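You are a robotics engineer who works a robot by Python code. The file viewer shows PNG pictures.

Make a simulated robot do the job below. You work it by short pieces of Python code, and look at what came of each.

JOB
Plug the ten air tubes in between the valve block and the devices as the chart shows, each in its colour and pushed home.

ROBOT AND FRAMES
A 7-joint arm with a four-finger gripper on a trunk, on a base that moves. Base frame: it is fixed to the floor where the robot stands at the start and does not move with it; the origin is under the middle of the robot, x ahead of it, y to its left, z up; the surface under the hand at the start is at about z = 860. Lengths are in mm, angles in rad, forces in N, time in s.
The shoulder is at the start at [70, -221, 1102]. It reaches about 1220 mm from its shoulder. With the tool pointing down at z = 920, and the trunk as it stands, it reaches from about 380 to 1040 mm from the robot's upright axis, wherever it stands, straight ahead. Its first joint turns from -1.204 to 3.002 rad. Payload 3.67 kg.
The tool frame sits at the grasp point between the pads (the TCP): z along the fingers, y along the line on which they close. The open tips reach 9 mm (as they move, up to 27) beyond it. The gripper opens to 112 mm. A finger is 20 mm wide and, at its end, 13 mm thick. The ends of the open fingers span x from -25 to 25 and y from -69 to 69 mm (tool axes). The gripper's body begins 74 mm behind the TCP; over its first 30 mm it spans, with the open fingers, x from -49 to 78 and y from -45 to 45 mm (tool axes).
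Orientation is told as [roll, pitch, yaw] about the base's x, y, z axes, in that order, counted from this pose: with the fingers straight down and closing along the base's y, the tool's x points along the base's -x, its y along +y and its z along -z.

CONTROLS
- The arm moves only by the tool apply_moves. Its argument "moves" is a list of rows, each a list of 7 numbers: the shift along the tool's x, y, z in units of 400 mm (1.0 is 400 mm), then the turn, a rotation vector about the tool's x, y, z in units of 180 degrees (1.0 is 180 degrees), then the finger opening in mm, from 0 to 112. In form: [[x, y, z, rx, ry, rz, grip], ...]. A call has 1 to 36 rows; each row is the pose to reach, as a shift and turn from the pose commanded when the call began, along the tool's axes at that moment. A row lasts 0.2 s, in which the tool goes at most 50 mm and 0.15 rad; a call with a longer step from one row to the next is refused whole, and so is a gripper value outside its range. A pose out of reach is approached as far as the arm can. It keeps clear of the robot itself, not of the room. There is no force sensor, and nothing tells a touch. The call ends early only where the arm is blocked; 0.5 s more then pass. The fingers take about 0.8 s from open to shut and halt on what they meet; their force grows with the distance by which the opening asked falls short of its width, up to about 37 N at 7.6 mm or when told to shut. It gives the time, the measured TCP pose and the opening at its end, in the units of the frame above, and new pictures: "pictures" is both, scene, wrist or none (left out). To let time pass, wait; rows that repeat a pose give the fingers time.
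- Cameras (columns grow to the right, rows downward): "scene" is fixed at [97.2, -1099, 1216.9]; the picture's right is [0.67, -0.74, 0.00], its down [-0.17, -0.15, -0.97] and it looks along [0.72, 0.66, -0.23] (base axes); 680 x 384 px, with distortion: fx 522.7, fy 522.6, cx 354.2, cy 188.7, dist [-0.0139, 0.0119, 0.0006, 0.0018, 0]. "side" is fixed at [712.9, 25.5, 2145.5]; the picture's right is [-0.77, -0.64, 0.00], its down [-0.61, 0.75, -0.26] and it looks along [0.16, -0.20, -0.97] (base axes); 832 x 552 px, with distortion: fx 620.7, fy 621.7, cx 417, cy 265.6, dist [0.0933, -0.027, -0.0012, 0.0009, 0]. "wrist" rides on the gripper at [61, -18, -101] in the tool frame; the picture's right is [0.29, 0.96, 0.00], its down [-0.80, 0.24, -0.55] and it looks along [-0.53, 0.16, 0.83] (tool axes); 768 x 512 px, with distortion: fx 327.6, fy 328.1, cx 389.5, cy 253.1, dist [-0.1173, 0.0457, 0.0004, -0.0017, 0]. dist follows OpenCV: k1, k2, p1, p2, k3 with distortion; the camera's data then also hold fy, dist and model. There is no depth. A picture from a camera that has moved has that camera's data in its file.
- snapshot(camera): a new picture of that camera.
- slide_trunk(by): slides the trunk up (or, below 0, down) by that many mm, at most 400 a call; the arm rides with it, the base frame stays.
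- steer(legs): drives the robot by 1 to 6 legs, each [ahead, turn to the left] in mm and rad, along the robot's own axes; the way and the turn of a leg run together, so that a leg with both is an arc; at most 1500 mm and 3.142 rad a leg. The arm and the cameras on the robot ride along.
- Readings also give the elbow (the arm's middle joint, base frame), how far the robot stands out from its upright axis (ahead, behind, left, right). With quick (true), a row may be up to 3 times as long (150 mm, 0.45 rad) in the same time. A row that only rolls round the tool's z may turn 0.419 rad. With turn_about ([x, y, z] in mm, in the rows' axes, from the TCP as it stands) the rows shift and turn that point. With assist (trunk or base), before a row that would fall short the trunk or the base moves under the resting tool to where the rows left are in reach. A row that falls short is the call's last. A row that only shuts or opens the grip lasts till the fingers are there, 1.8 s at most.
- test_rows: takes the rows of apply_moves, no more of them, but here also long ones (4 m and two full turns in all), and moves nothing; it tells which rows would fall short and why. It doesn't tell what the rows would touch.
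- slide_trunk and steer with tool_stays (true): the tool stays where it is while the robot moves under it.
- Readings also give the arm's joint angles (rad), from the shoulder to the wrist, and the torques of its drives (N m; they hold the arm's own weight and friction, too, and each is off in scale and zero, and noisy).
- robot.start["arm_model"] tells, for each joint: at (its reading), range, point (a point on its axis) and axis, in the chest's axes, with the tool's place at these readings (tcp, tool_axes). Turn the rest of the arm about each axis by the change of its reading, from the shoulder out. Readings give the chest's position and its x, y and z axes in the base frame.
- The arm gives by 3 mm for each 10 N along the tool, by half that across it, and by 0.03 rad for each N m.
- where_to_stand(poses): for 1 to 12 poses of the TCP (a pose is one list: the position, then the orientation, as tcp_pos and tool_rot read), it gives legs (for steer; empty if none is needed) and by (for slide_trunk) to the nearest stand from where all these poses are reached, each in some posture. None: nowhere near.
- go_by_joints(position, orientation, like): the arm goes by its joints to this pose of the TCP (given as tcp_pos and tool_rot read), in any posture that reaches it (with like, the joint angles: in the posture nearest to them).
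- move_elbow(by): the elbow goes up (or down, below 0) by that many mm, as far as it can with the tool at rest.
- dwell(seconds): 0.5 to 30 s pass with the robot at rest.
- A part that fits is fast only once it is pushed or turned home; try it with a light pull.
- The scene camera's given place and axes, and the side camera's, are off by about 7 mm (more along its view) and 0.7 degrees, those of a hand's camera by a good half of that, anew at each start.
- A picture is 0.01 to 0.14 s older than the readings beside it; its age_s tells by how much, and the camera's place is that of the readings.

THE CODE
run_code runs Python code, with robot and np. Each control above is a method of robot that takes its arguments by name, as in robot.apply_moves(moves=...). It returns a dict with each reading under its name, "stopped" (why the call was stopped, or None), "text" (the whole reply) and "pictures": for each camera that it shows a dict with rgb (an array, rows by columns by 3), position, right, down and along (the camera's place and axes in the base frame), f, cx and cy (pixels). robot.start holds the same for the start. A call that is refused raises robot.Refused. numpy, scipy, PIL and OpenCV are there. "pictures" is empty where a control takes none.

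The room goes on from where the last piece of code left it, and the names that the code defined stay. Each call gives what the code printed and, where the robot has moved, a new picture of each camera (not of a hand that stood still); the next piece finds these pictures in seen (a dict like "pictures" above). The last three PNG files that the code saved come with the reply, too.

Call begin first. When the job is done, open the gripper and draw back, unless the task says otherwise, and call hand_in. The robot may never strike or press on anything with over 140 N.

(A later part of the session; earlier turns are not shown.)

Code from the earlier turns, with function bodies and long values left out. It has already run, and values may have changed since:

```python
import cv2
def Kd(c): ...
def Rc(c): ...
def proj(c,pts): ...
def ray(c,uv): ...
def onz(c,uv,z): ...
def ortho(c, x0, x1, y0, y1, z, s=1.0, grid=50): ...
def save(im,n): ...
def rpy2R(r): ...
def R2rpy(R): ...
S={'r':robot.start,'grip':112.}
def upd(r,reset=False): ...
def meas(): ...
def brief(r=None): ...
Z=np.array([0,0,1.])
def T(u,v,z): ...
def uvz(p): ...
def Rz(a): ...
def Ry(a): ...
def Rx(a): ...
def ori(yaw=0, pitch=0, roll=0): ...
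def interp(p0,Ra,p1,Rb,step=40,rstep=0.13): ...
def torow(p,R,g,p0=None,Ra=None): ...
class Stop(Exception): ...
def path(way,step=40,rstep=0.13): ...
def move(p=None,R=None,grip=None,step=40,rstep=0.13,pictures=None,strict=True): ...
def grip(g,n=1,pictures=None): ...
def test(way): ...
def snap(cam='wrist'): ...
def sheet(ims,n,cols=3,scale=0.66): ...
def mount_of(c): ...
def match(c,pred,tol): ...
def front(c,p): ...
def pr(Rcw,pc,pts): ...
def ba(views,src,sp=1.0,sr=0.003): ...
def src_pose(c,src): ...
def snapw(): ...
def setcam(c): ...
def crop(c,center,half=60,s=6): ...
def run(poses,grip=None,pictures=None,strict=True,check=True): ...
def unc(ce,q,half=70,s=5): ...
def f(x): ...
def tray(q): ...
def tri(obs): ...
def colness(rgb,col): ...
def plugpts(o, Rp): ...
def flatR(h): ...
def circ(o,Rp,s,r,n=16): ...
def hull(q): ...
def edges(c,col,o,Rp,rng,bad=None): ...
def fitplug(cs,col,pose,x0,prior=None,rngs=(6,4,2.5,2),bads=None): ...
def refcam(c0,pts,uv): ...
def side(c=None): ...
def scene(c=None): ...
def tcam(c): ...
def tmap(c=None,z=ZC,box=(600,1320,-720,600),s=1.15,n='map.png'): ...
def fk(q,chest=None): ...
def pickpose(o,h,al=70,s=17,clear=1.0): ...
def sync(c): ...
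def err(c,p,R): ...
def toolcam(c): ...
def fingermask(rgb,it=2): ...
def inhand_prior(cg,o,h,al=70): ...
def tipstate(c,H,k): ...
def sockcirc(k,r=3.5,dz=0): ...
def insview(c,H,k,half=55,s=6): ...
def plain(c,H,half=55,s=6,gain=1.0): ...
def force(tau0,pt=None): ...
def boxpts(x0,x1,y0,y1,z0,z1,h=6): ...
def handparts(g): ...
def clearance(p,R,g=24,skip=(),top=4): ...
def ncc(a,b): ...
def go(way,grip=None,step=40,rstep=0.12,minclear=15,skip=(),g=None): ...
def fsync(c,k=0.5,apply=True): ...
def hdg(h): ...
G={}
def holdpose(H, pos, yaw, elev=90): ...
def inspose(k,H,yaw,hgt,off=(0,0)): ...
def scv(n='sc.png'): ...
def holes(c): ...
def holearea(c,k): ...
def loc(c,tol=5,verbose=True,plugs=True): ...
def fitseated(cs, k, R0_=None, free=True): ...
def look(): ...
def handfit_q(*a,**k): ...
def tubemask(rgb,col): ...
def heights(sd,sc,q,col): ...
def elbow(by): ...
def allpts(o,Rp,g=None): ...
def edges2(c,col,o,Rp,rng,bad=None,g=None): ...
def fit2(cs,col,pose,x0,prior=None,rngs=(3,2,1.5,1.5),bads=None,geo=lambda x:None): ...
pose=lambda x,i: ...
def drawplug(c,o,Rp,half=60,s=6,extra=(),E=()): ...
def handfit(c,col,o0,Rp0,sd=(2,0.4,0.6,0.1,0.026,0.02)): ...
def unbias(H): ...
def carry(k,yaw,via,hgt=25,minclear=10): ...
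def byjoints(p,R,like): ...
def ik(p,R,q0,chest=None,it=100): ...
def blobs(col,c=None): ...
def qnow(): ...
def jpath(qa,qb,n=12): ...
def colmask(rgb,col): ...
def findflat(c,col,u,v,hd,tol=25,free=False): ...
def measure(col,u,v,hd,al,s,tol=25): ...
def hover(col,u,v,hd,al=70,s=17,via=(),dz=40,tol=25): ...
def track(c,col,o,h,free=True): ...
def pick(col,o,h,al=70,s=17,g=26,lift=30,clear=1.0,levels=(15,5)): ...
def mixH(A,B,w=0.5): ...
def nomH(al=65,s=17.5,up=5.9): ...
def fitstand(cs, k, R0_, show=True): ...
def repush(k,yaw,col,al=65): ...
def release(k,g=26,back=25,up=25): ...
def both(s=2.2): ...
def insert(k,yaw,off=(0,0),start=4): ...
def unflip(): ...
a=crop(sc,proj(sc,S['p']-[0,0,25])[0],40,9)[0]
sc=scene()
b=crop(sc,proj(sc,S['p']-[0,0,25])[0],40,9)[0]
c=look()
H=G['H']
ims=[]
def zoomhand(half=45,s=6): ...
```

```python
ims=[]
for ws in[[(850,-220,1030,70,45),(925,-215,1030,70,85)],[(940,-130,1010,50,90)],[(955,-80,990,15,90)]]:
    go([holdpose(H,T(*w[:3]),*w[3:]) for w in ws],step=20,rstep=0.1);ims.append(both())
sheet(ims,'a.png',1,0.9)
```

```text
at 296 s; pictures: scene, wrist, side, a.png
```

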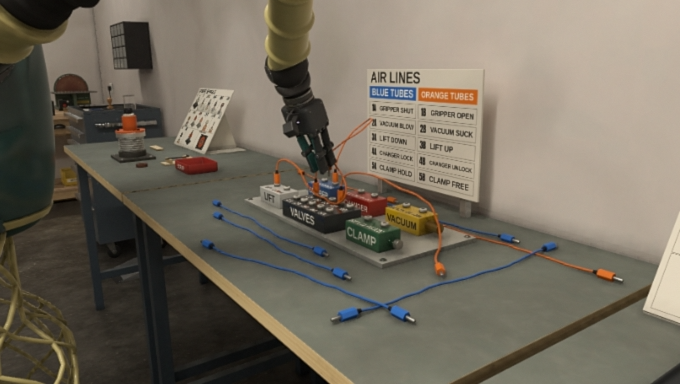

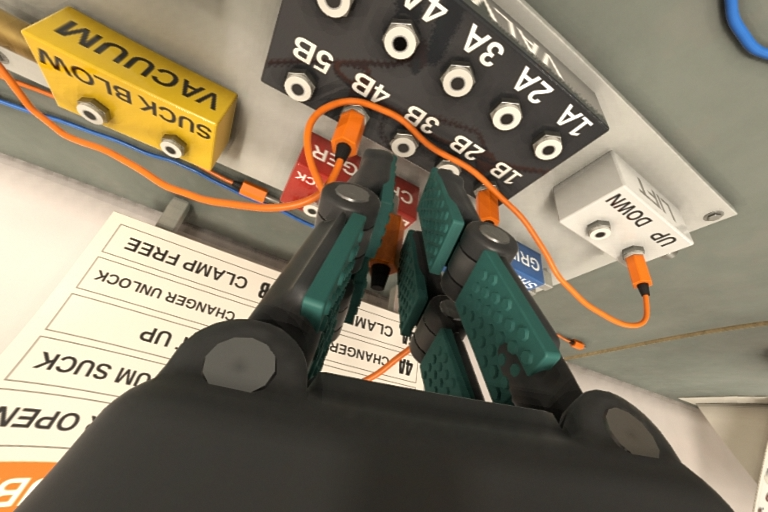

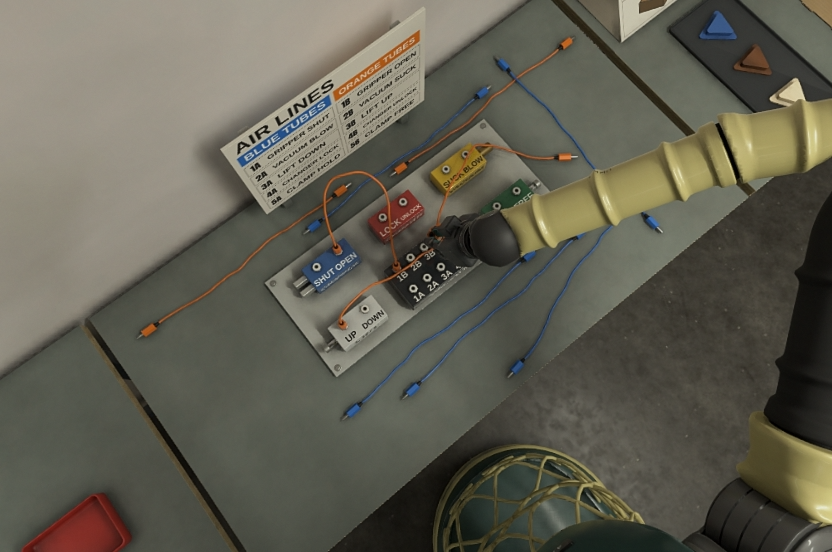

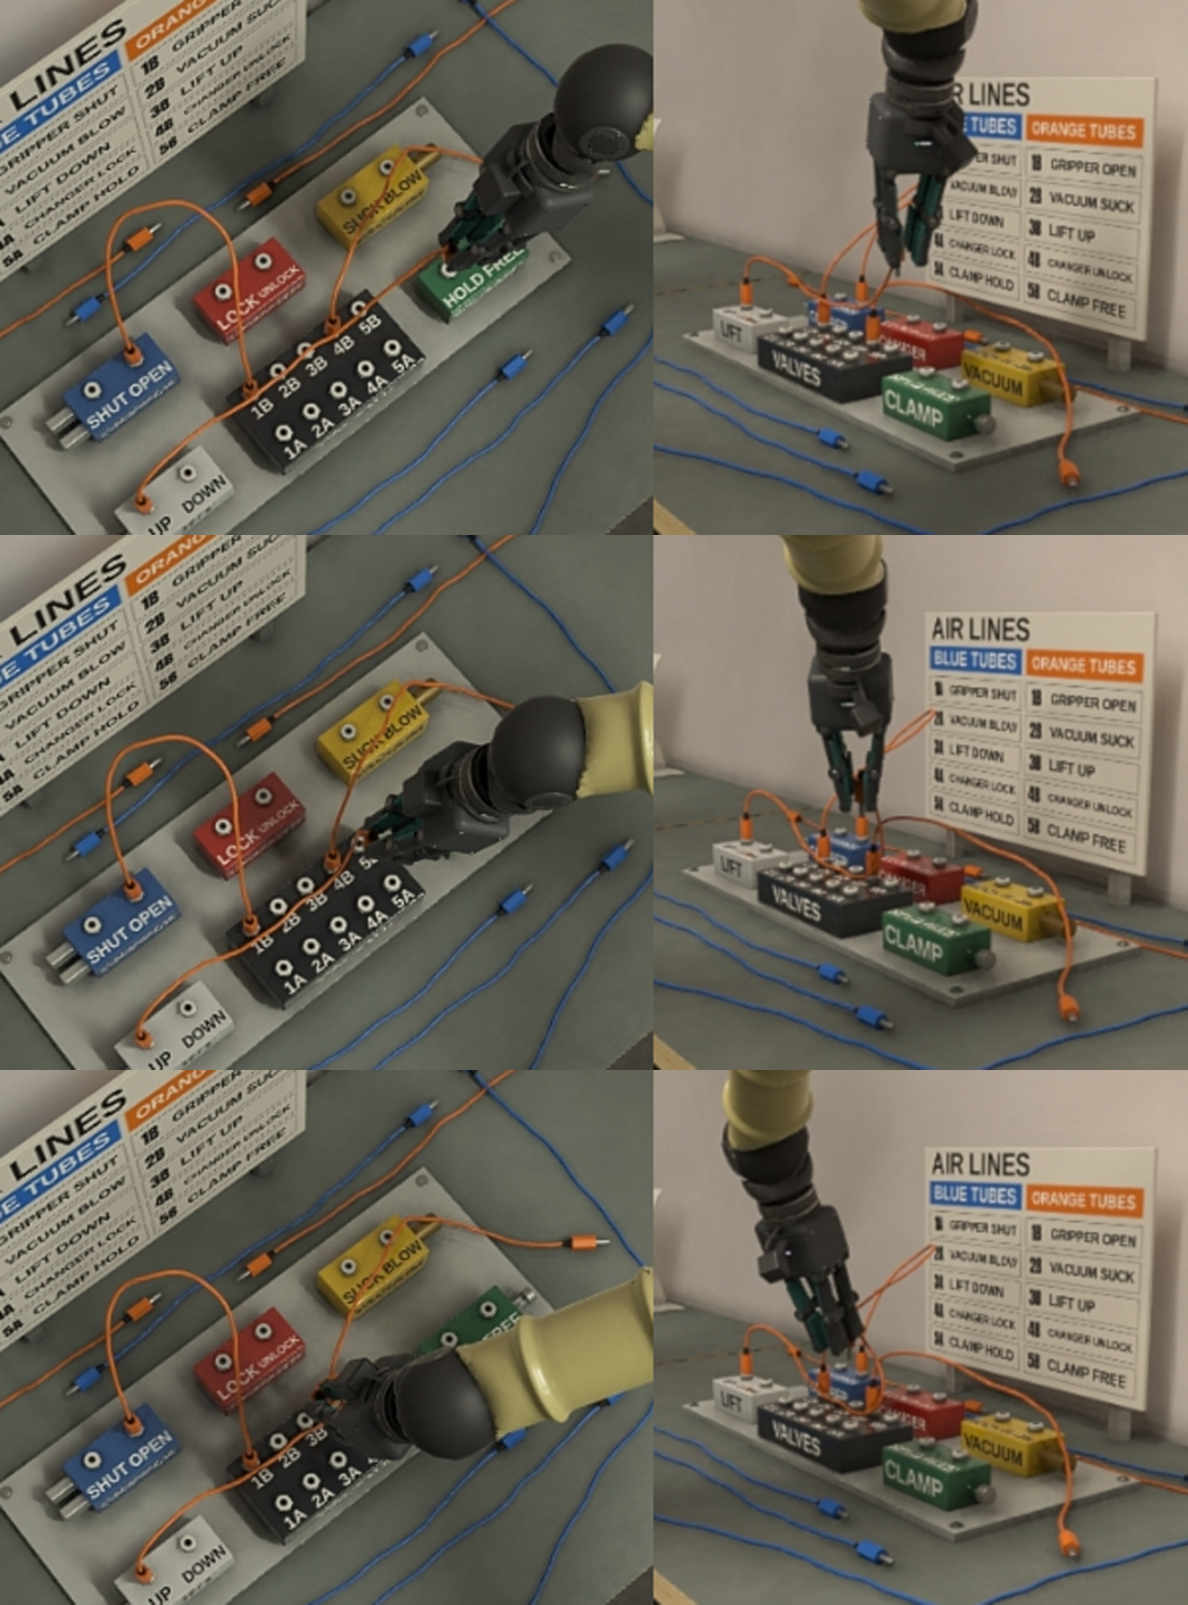

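```python
ims=[]
for ws in[[(925,-60,1080,15,90),(915,30,1130,15,90)],[(985,130,1130,10,90),(1010,160,1010,10,90)],[(985,90,985,20,90)]]:
    go([holdpose(H,T(*w[:3]),*w[3:]) for w in ws],step=20,rstep=0.1);ims.append(both())
sheet(ims,'a.png',1,0.9)
```

```text
at 304 s; pictures: scene, wrist, side, a.png
```

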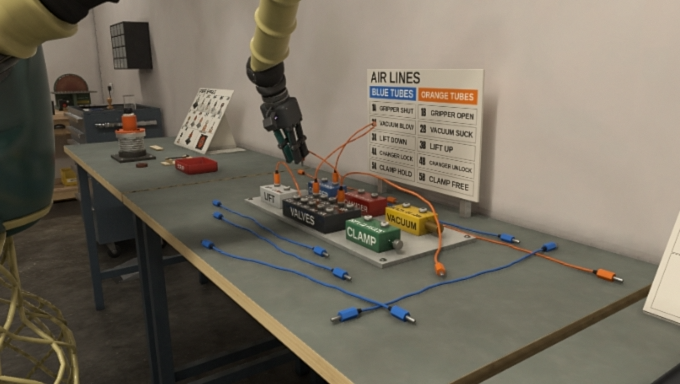

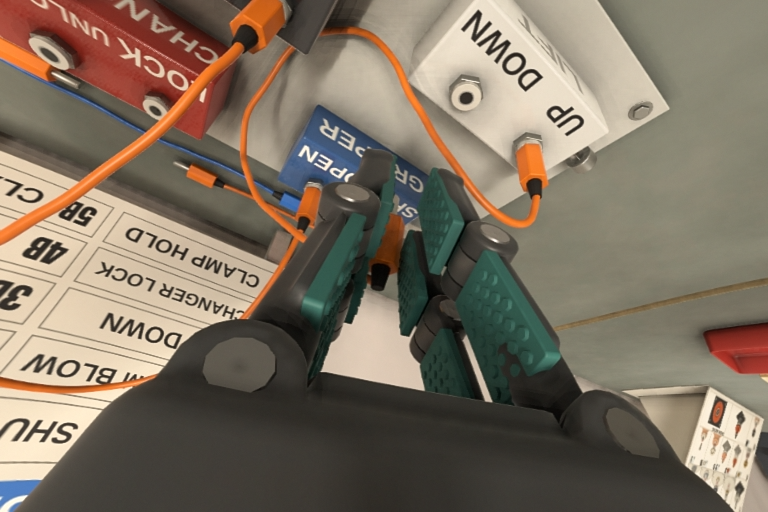

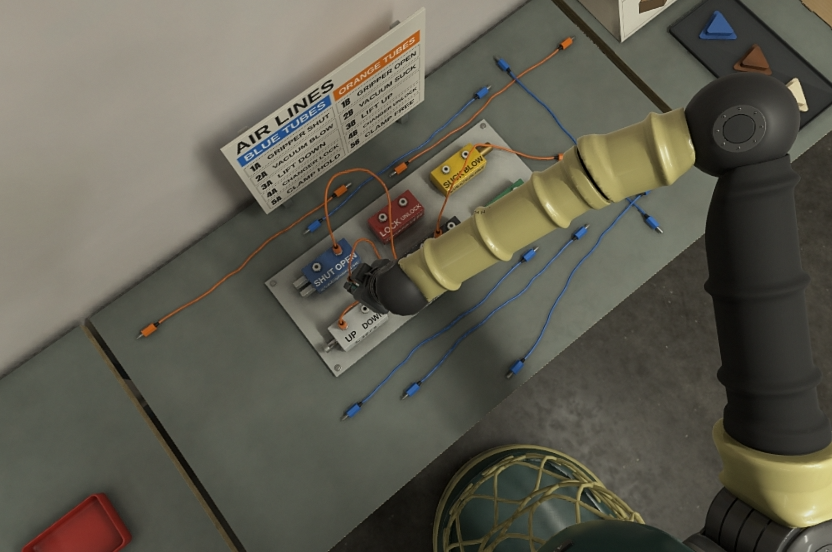

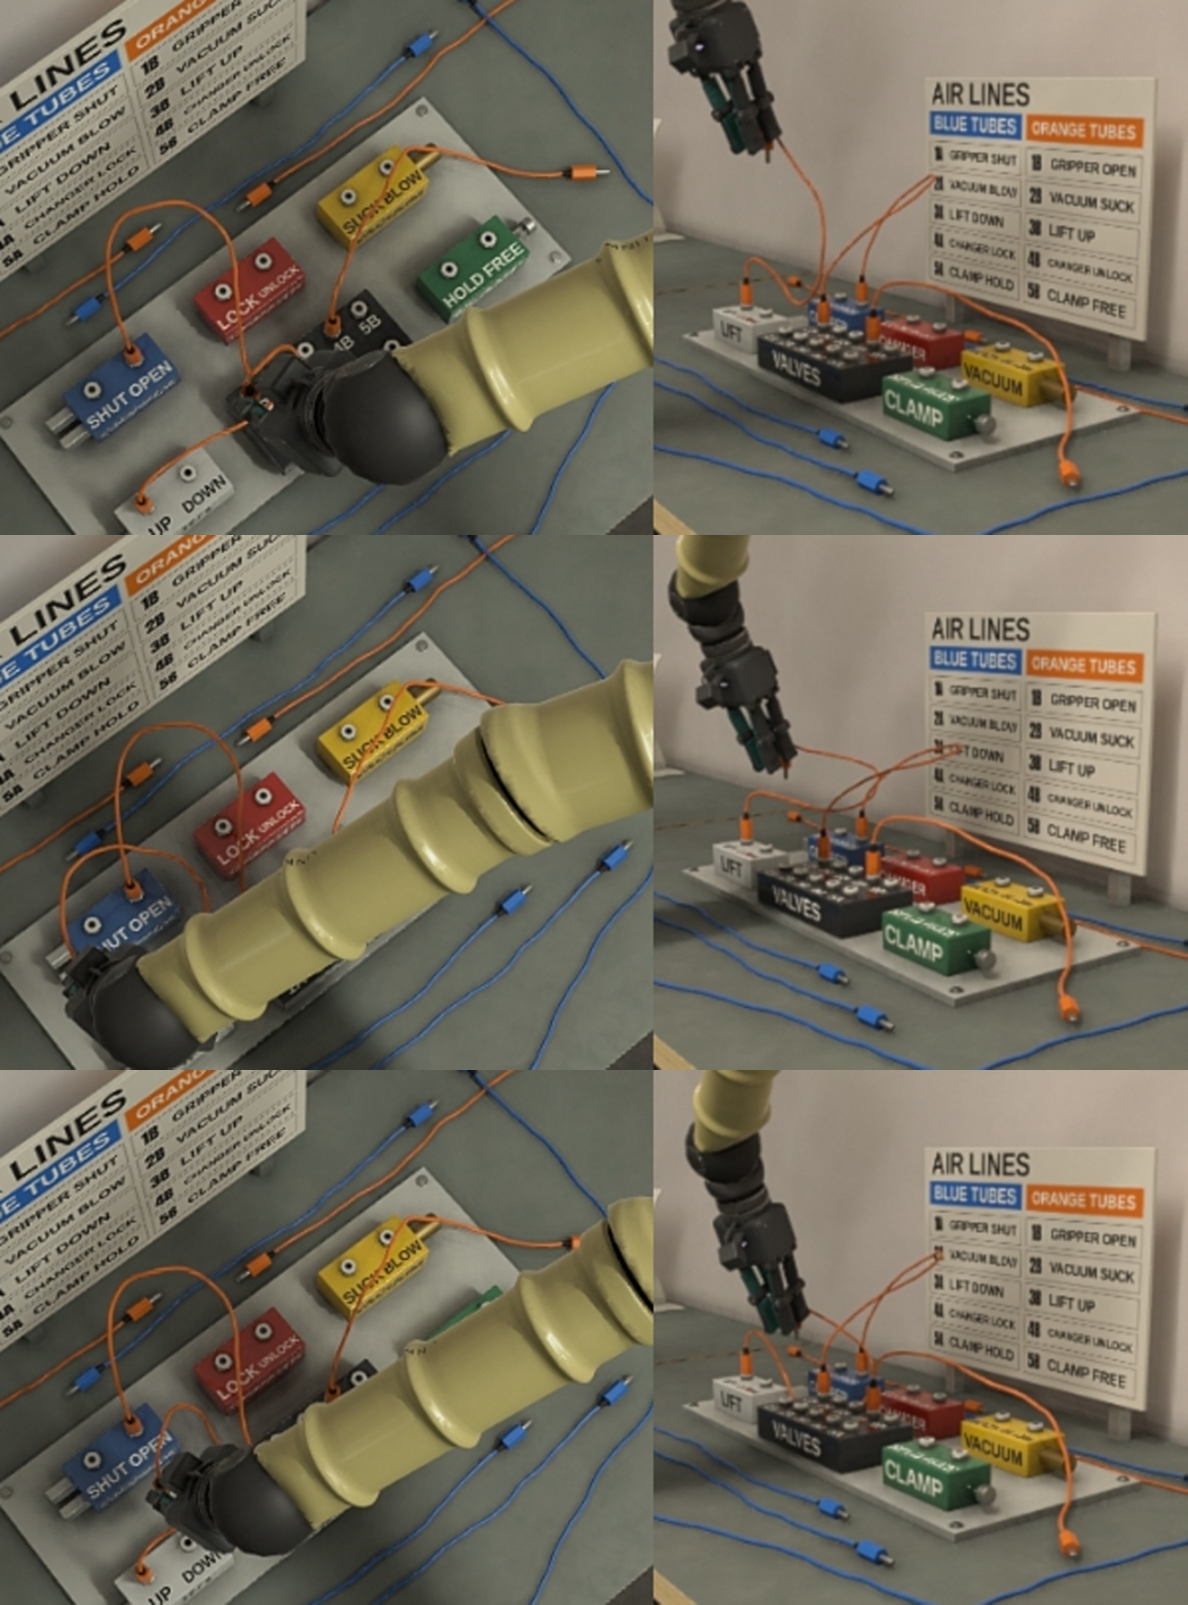

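```python
ims=[]
for ws in[[(935,55,980,20,90)],[(930,-20,975,25,90)],[(945,-72,972,15,90)]]:
    go([holdpose(H,T(*w[:3]),*w[3:]) for w in ws],step=15,rstep=0.1,minclear=8);c=look();ims.append(np.hstack([cv2.resize(c['rgb'],None,fx=1,fy=1),cv2.resize(both()[:,726:],(512,512))]))
sheet(ims,'a.png',1,1)
```

```text
at 310 s; pictures: scene, wrist, side, a.png
```

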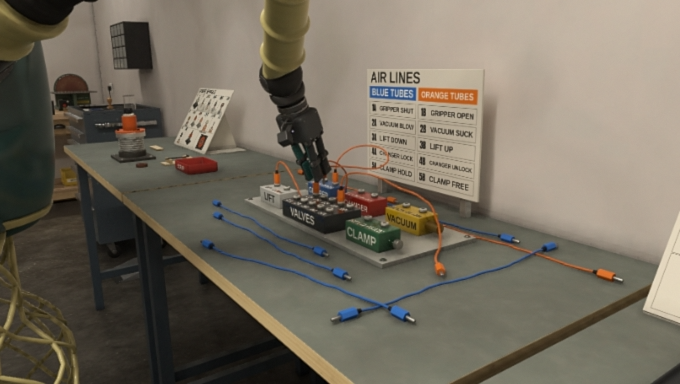

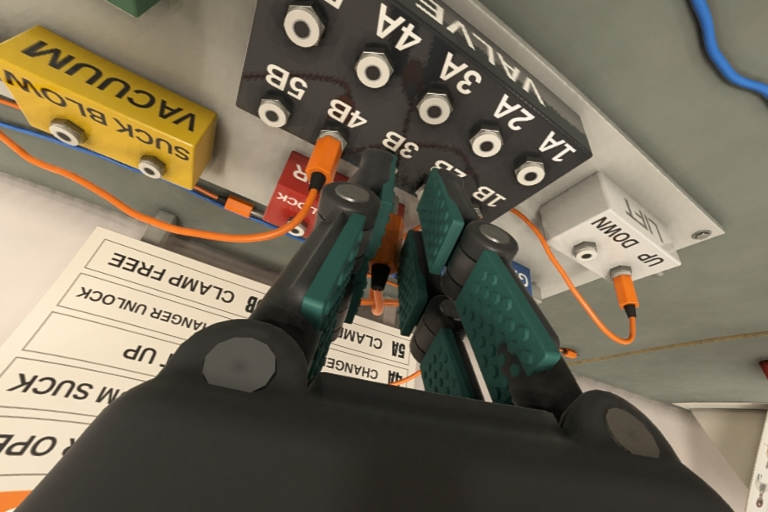

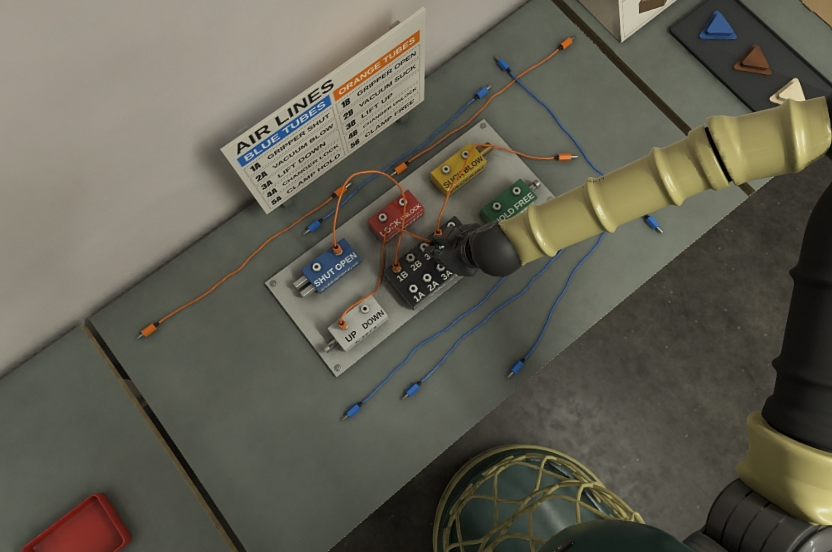

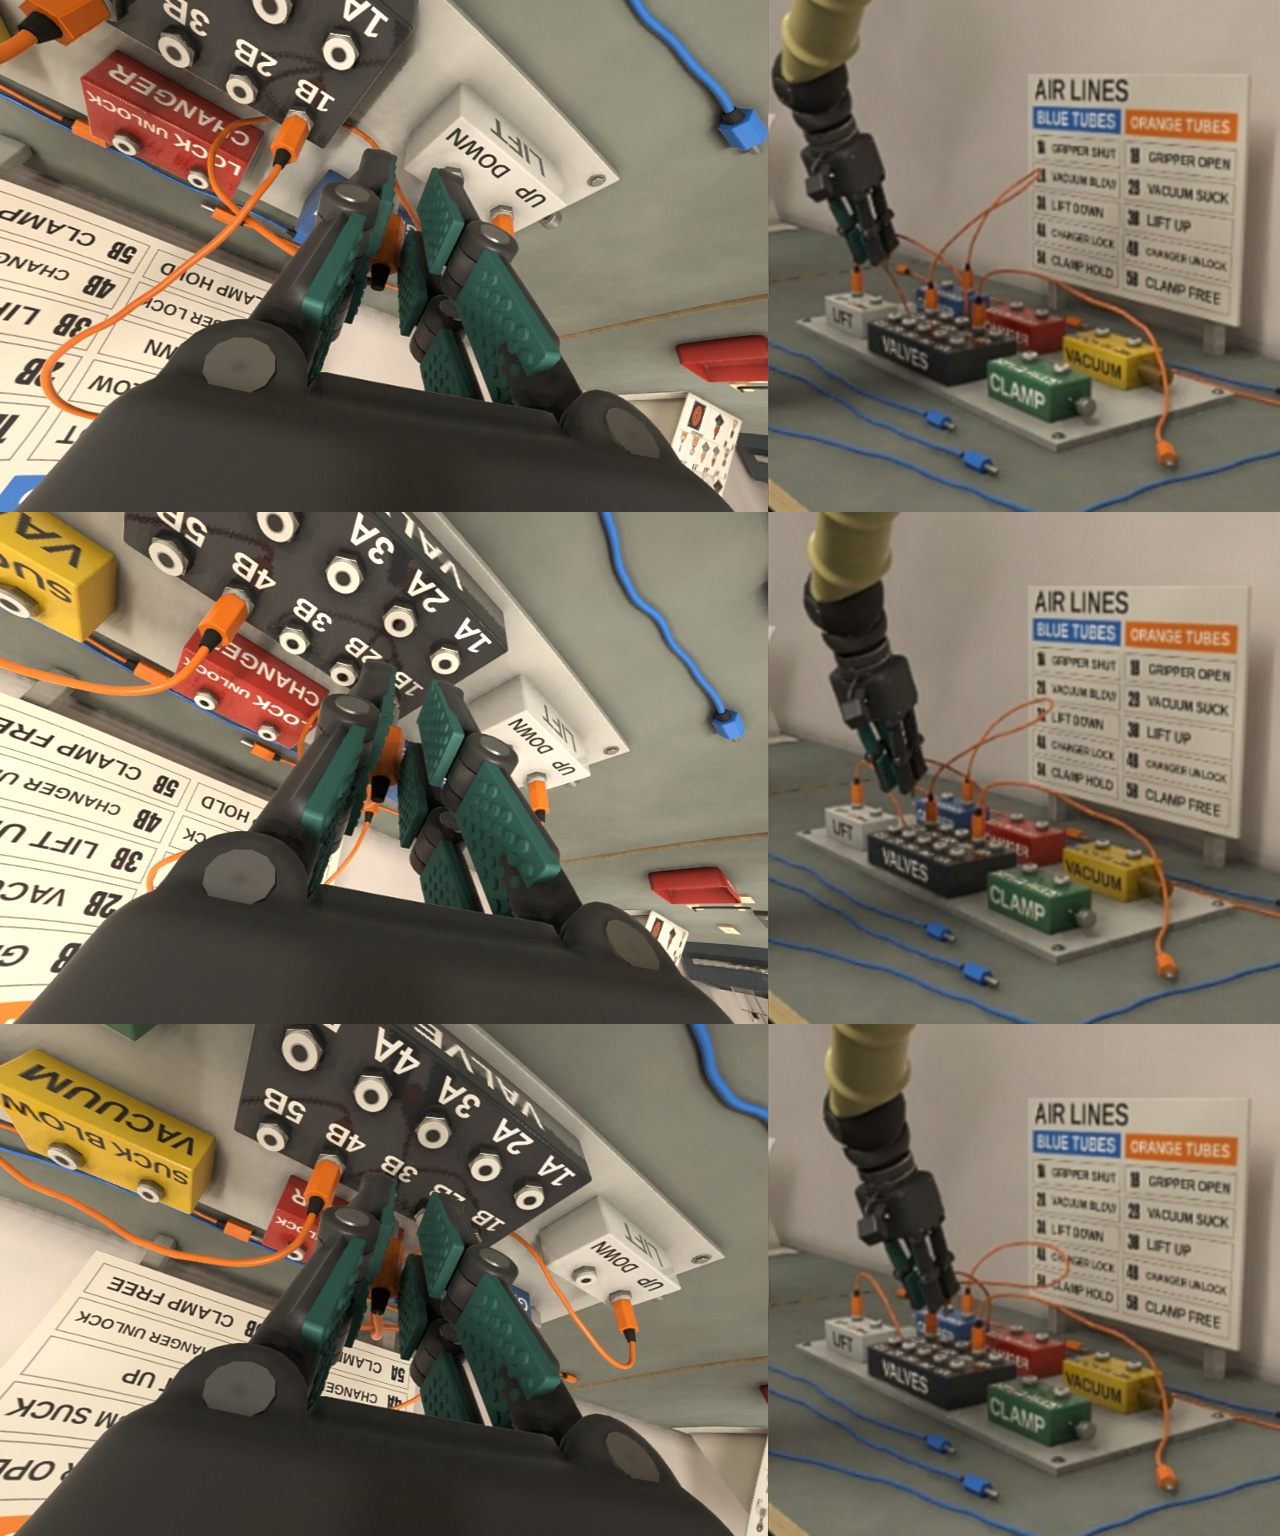

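```python
c=carry('3B',3,[(960,-72,965,8,90)],hgt=18,minclear=5);save(both(),'sc.png')
```

```text
final clear [(4.7, 'finger', 'valve'), (4.9, 'finger', '3A'), (6.4, 'finger', '4B')]
t 311.0 tcp [906.7, -265.0, 983.7] rot [-0.001, -0.446, -0.154] g 16.3 q [2.152, 0.728, 0.667, 2.145, -1.991, -0.831, 1.491] stopped None
elbow [ 664. -427. 1460.]
(array([ 0.73984163, -1.17207933, 17.72168127]), array([-0.01,  0.29])) 11
hand: shift [ 0.44 -0.24 -0.46] turn deg [ 0.4 -1.1 -0.5] res 0.19 86 tip [-4.29  0.57 54.01]
was [-4.42  0.24 53.55]
at 311 s; pictures: scene, wrist, side, b.png, sc.png
```

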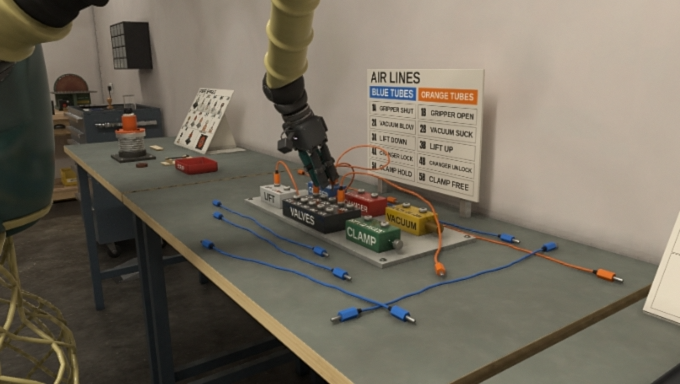

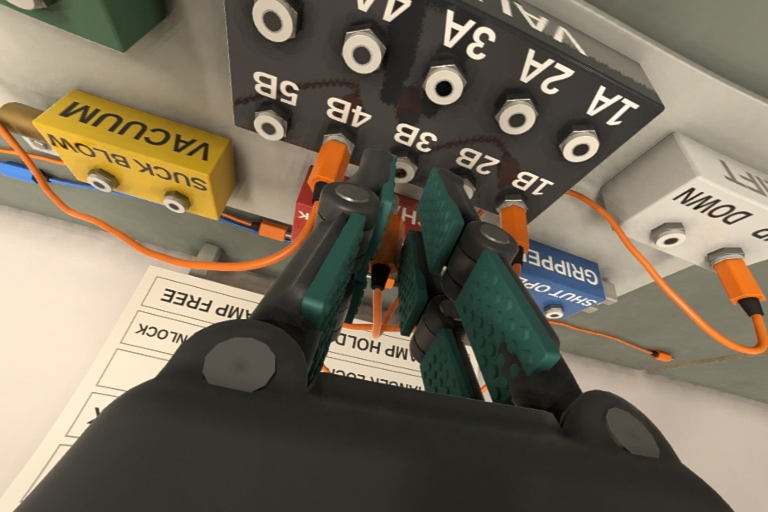

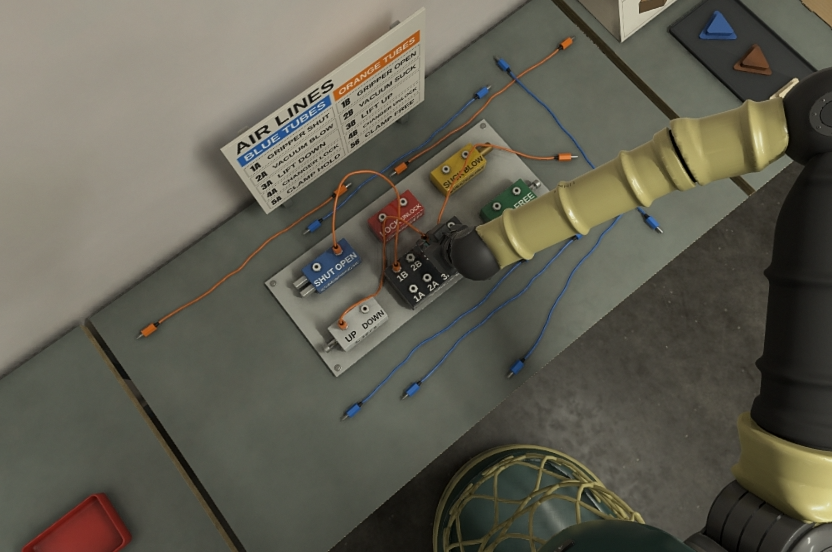

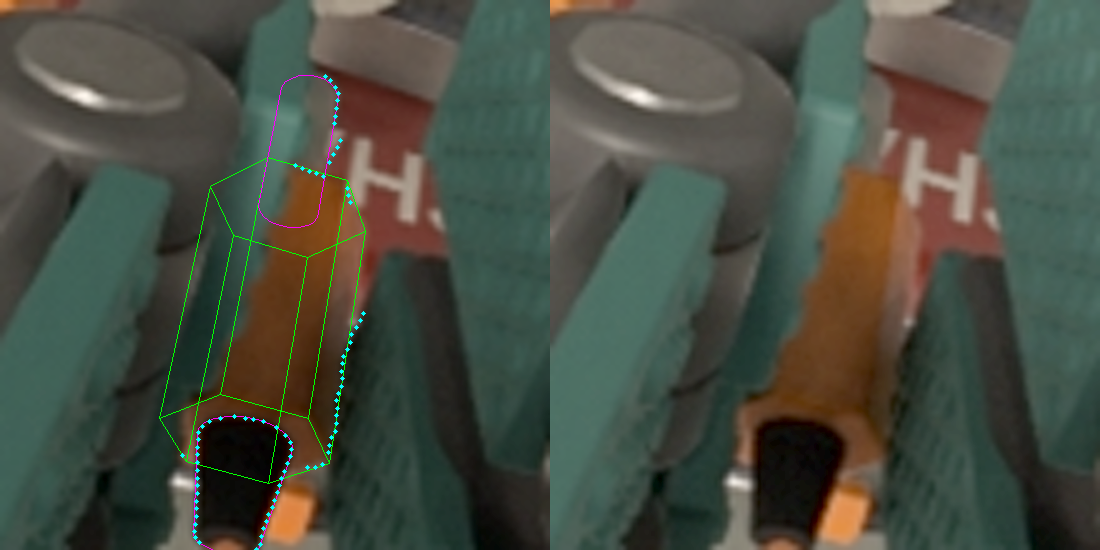

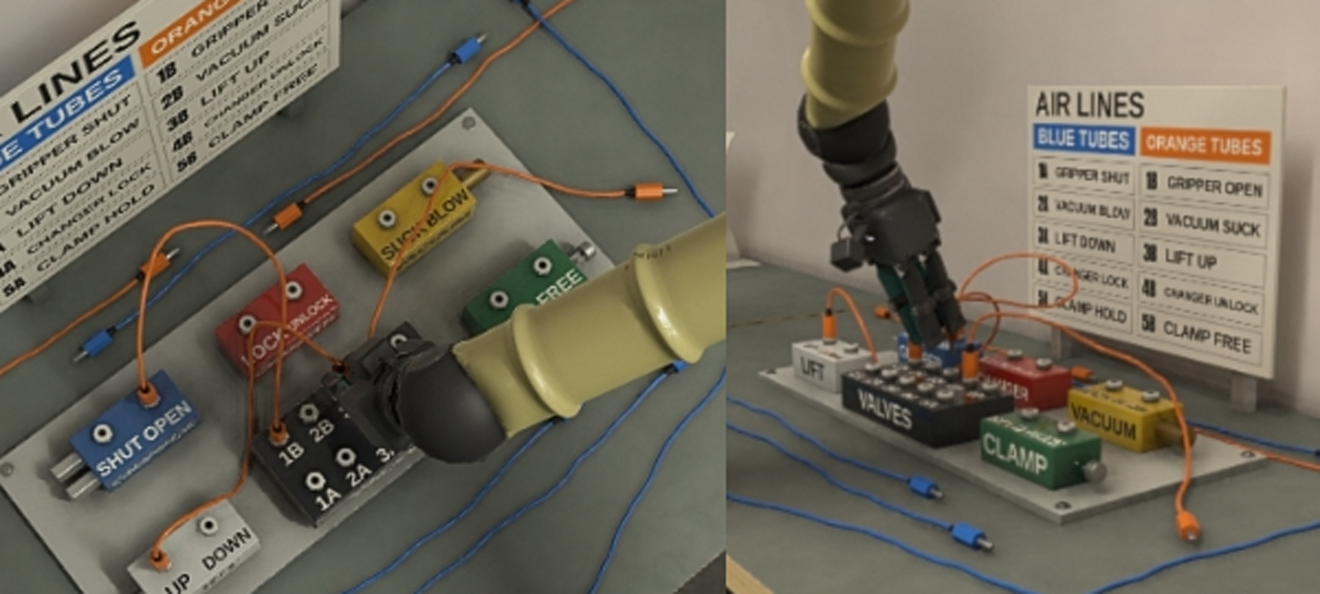

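```python
G['H']=mixH(G['H'],G['H3'],0.5)
ok=insert('3B',0)
if ok:
    c=release('3B',g=22);save(c['rgb'],'b.png');go([(S['p']+G['x']*70+20*Z,None),(T(780,-330,1080),ori(0,0))]);save(both(),'sc.png')
```

```text
above [ 1.01 -0.23  3.71] [0.04 0.02] 10
above [ 0.68 -0.26  3.63] [-0.01 -0.01] 9
above [0.68 0.59 3.41] [0.02 0.01] 10
above [-0.21  1.03  4.36] [0.03 0.02] 10
above [-0.13  0.63  4.16] [-0.01 -0.01] 9
-4 tip [ 0.32 -0.   -3.71] refit [ 0.79  0.07 -3.89] F [3.  0.6 0.4] w 16.3 n 10
-9 tip [ 0.4  -0.02 -8.58] refit [ 0.73  0.08 -8.84] F [2.7 2.  0.4] w 16.3 n 10
-24 tip [  0.5   -0.03 -16.56] refit [  1.12   0.21 -16.78] F [ 3.6 -1.  14.4] w 16.3 n 8
-13.5 tip [ 2.400e-01 -1.000e-02 -1.653e+01] refit [  0.97   0.24 -16.78] F [ 5.8  0.7 -7.3] w 16.3 n 7
-23 tip [ 2.700e-01 -1.000e-02 -1.659e+01] refit [  1.09   0.17 -16.81] F [ 4.  -0.   9.6] w 16.3 n 8
3B HOME
3B offset [ 0.06 -0.11  0.03] roll 23.4 tilt [-0.7 -1.9] res 0.19 79
at 327 s; pictures: scene, wrist, side, a.png, b.png, sc.png
```

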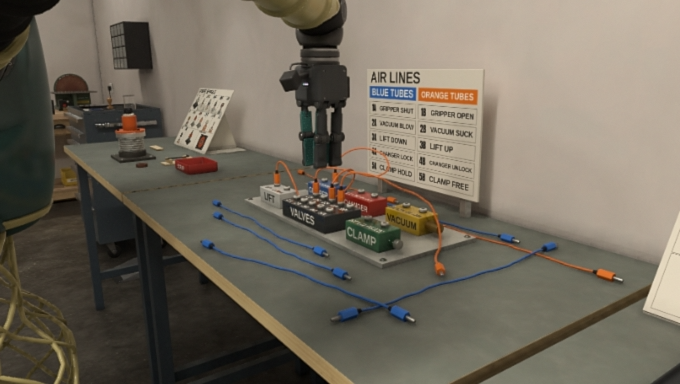

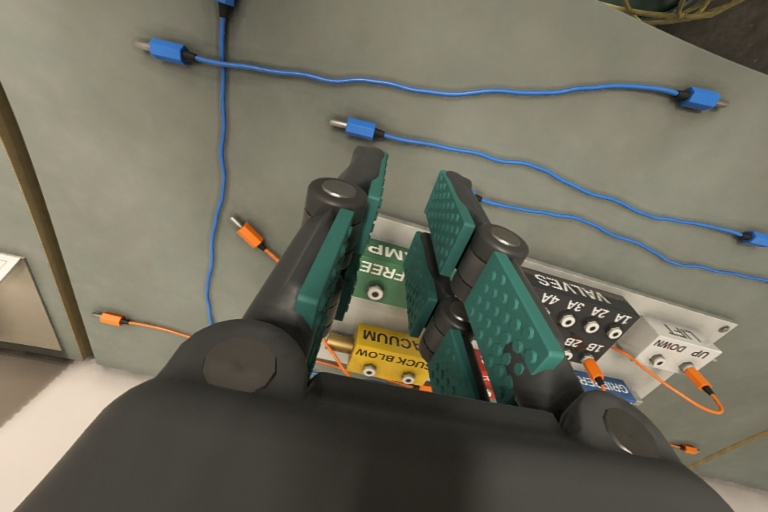

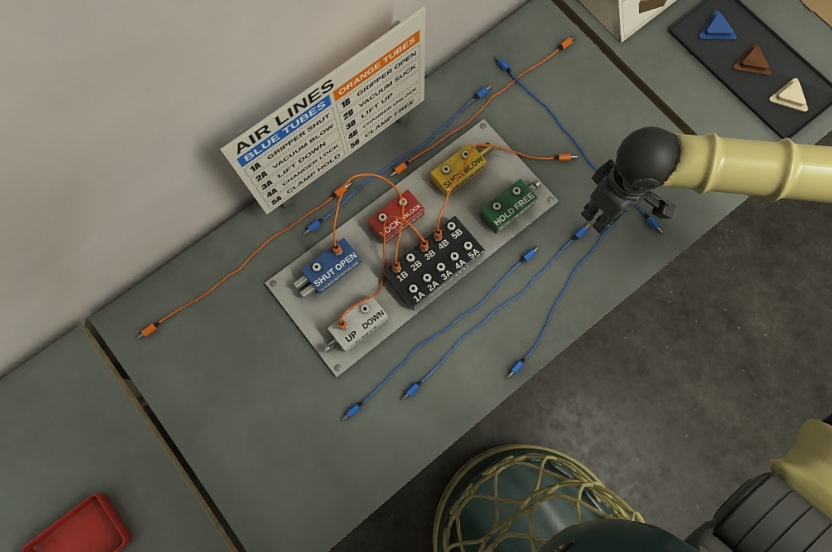

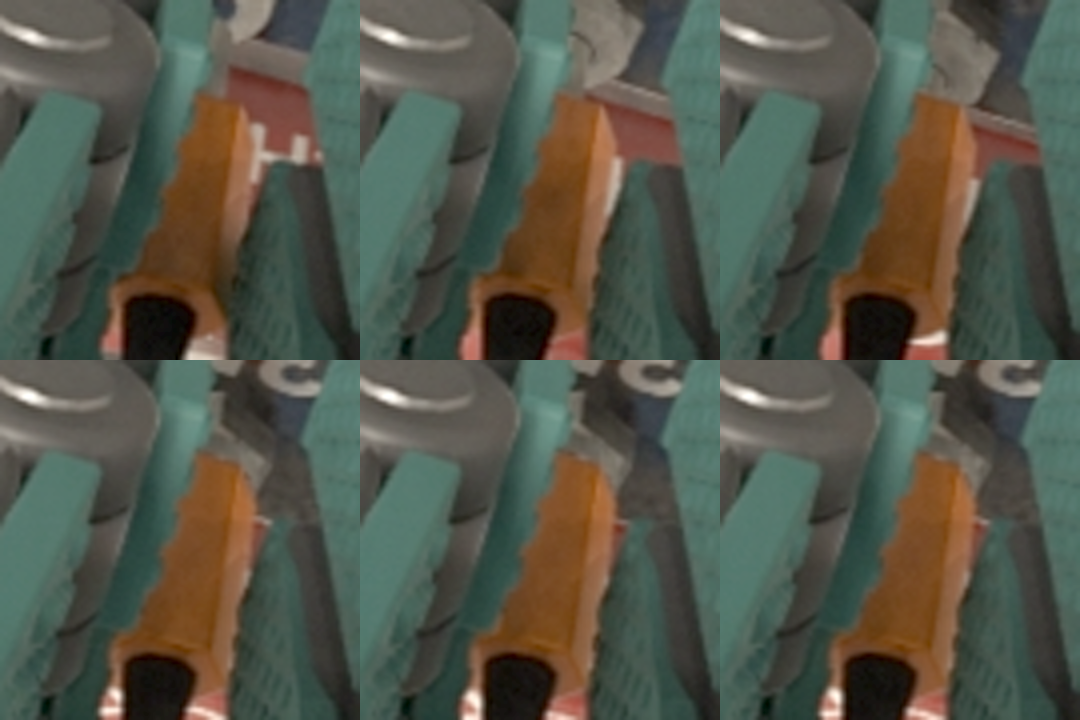

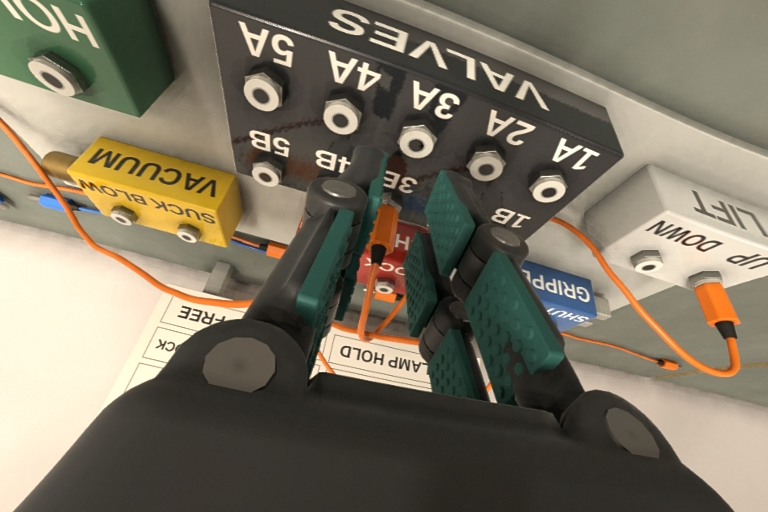

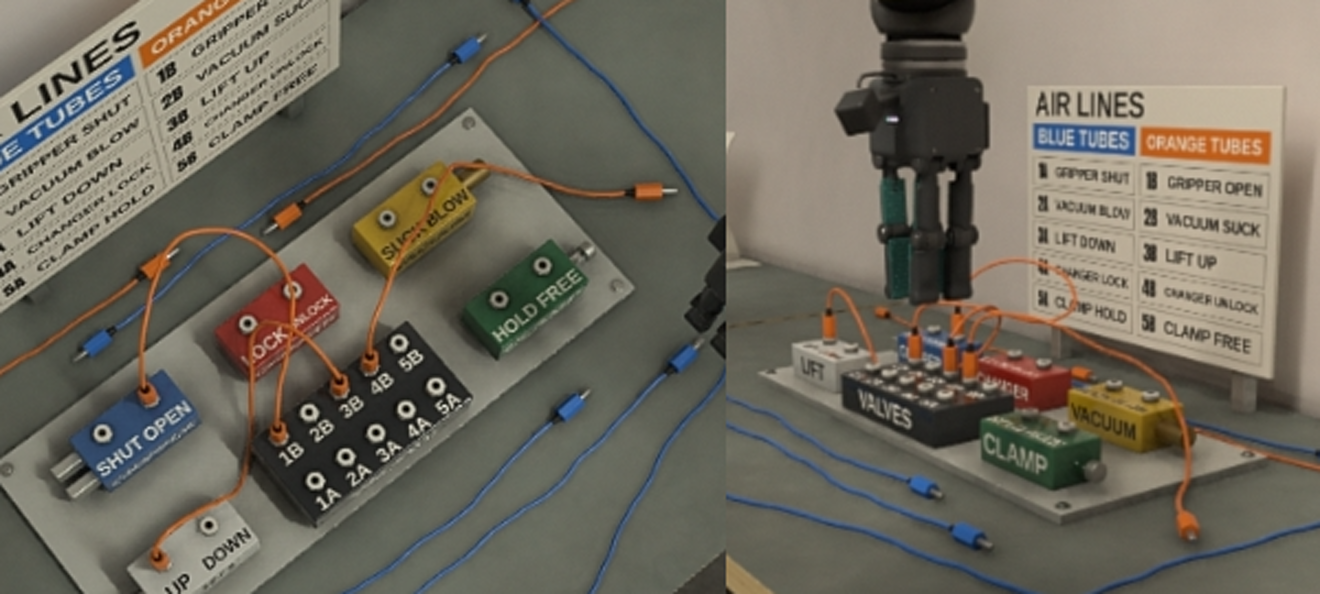

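```python
go([(T(980,-280,1100),ori(80,0))],grip=112);ca=look()
go([(T(1040,-200,1100),ori(90,-10))]);cb=look()
sheet([ca['rgb'],cb['rgb']],'a.png',2,1)
sd=side();sc=scene();save(np.hstack([crop(sd,(385,225),75,5)[0],crop(sc,(350,180),75,5)[0]]),'b.png')
```

```text
at 331 s; pictures: scene, wrist, side, a.png, b.png
```

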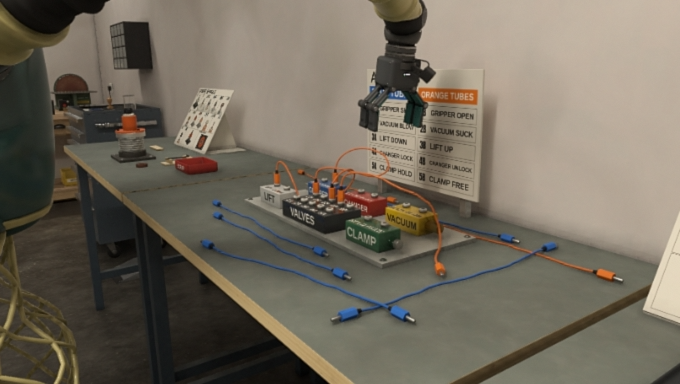

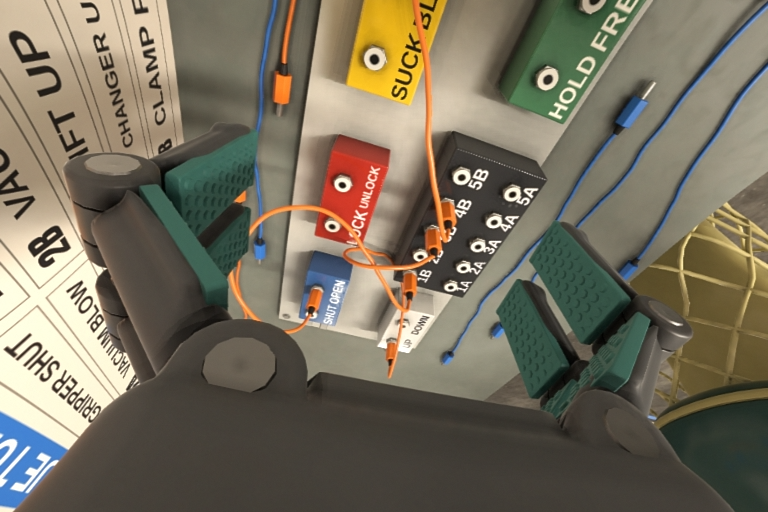

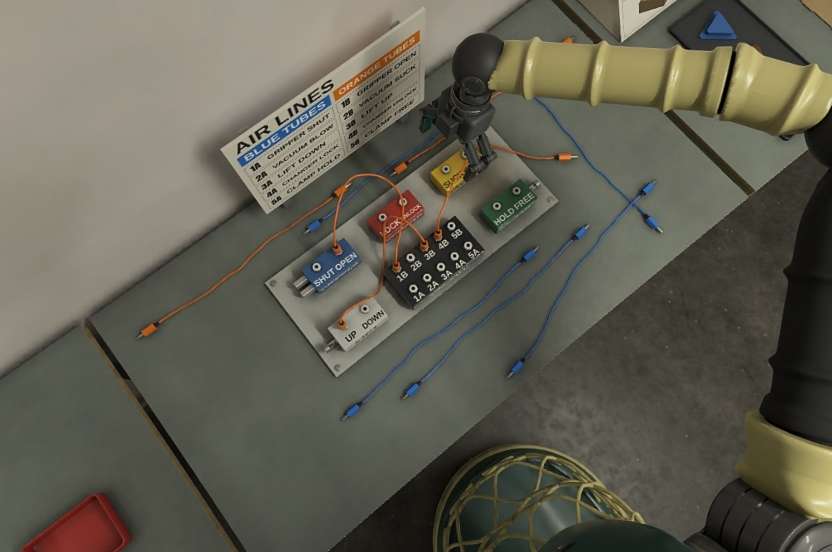

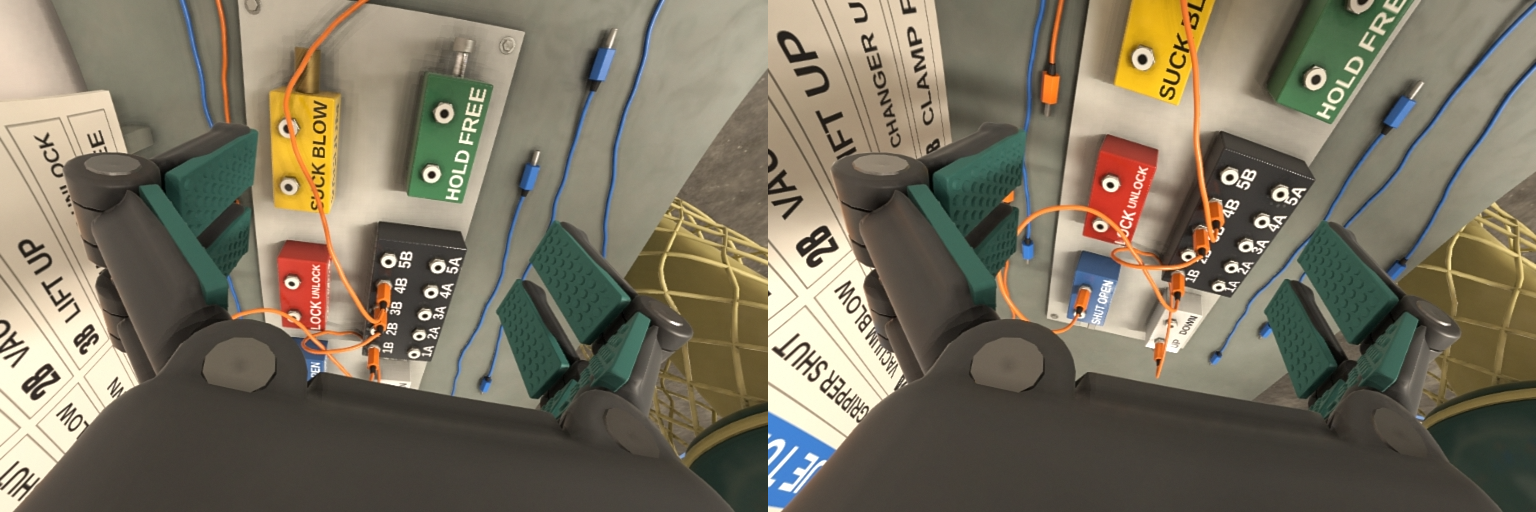

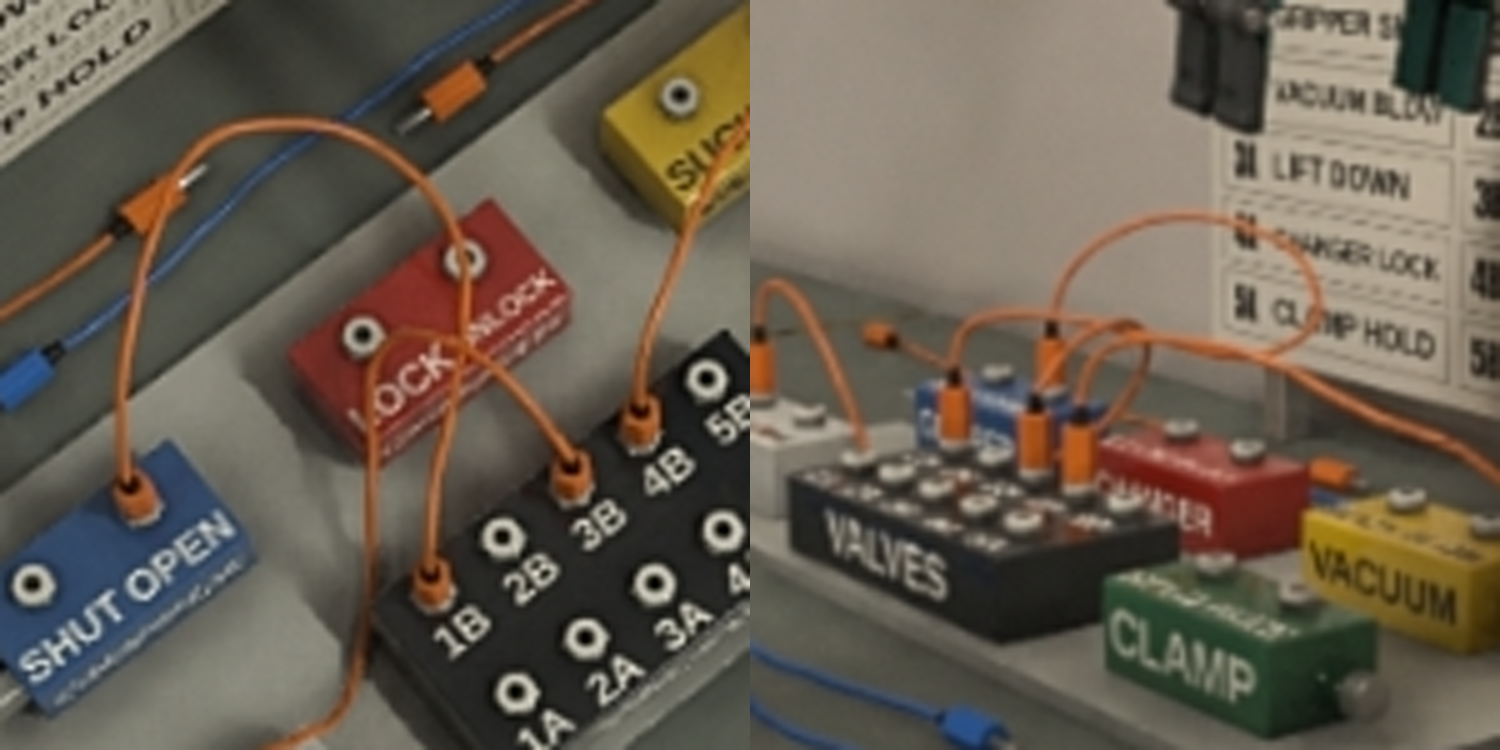

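```python
o,h=hover('b',765,124,92,65,17.5,via=[(T(900,-250,1130),ori(40,0)),(T(790,-100,1100),ori(-40,20))])
```

```text
t 338.8 tcp [768.6, -52.6, 935.4] rot [-0.003, 1.13, -1.738] g 44.3 q [1.646, 0.932, 0.946, 2.217, -0.251, -0.23, 1.386] stopped None
elbow [ 647. -499. 1259.]
plug front [764.6 137.7 867.2] heading 93.3 res 0.1 120
  free fit: shift [ 0.1  0.2 -0.7] yaw,pitch,roll [-0.2  0.7 -0.7] res 0.08
clear [(19.3, 'knuckle', 'table'), (25.9, 'body', 'table'), (59.6, 'flange', 'table')]
at 339 s; pictures: scene, wrist, side, a.png
```

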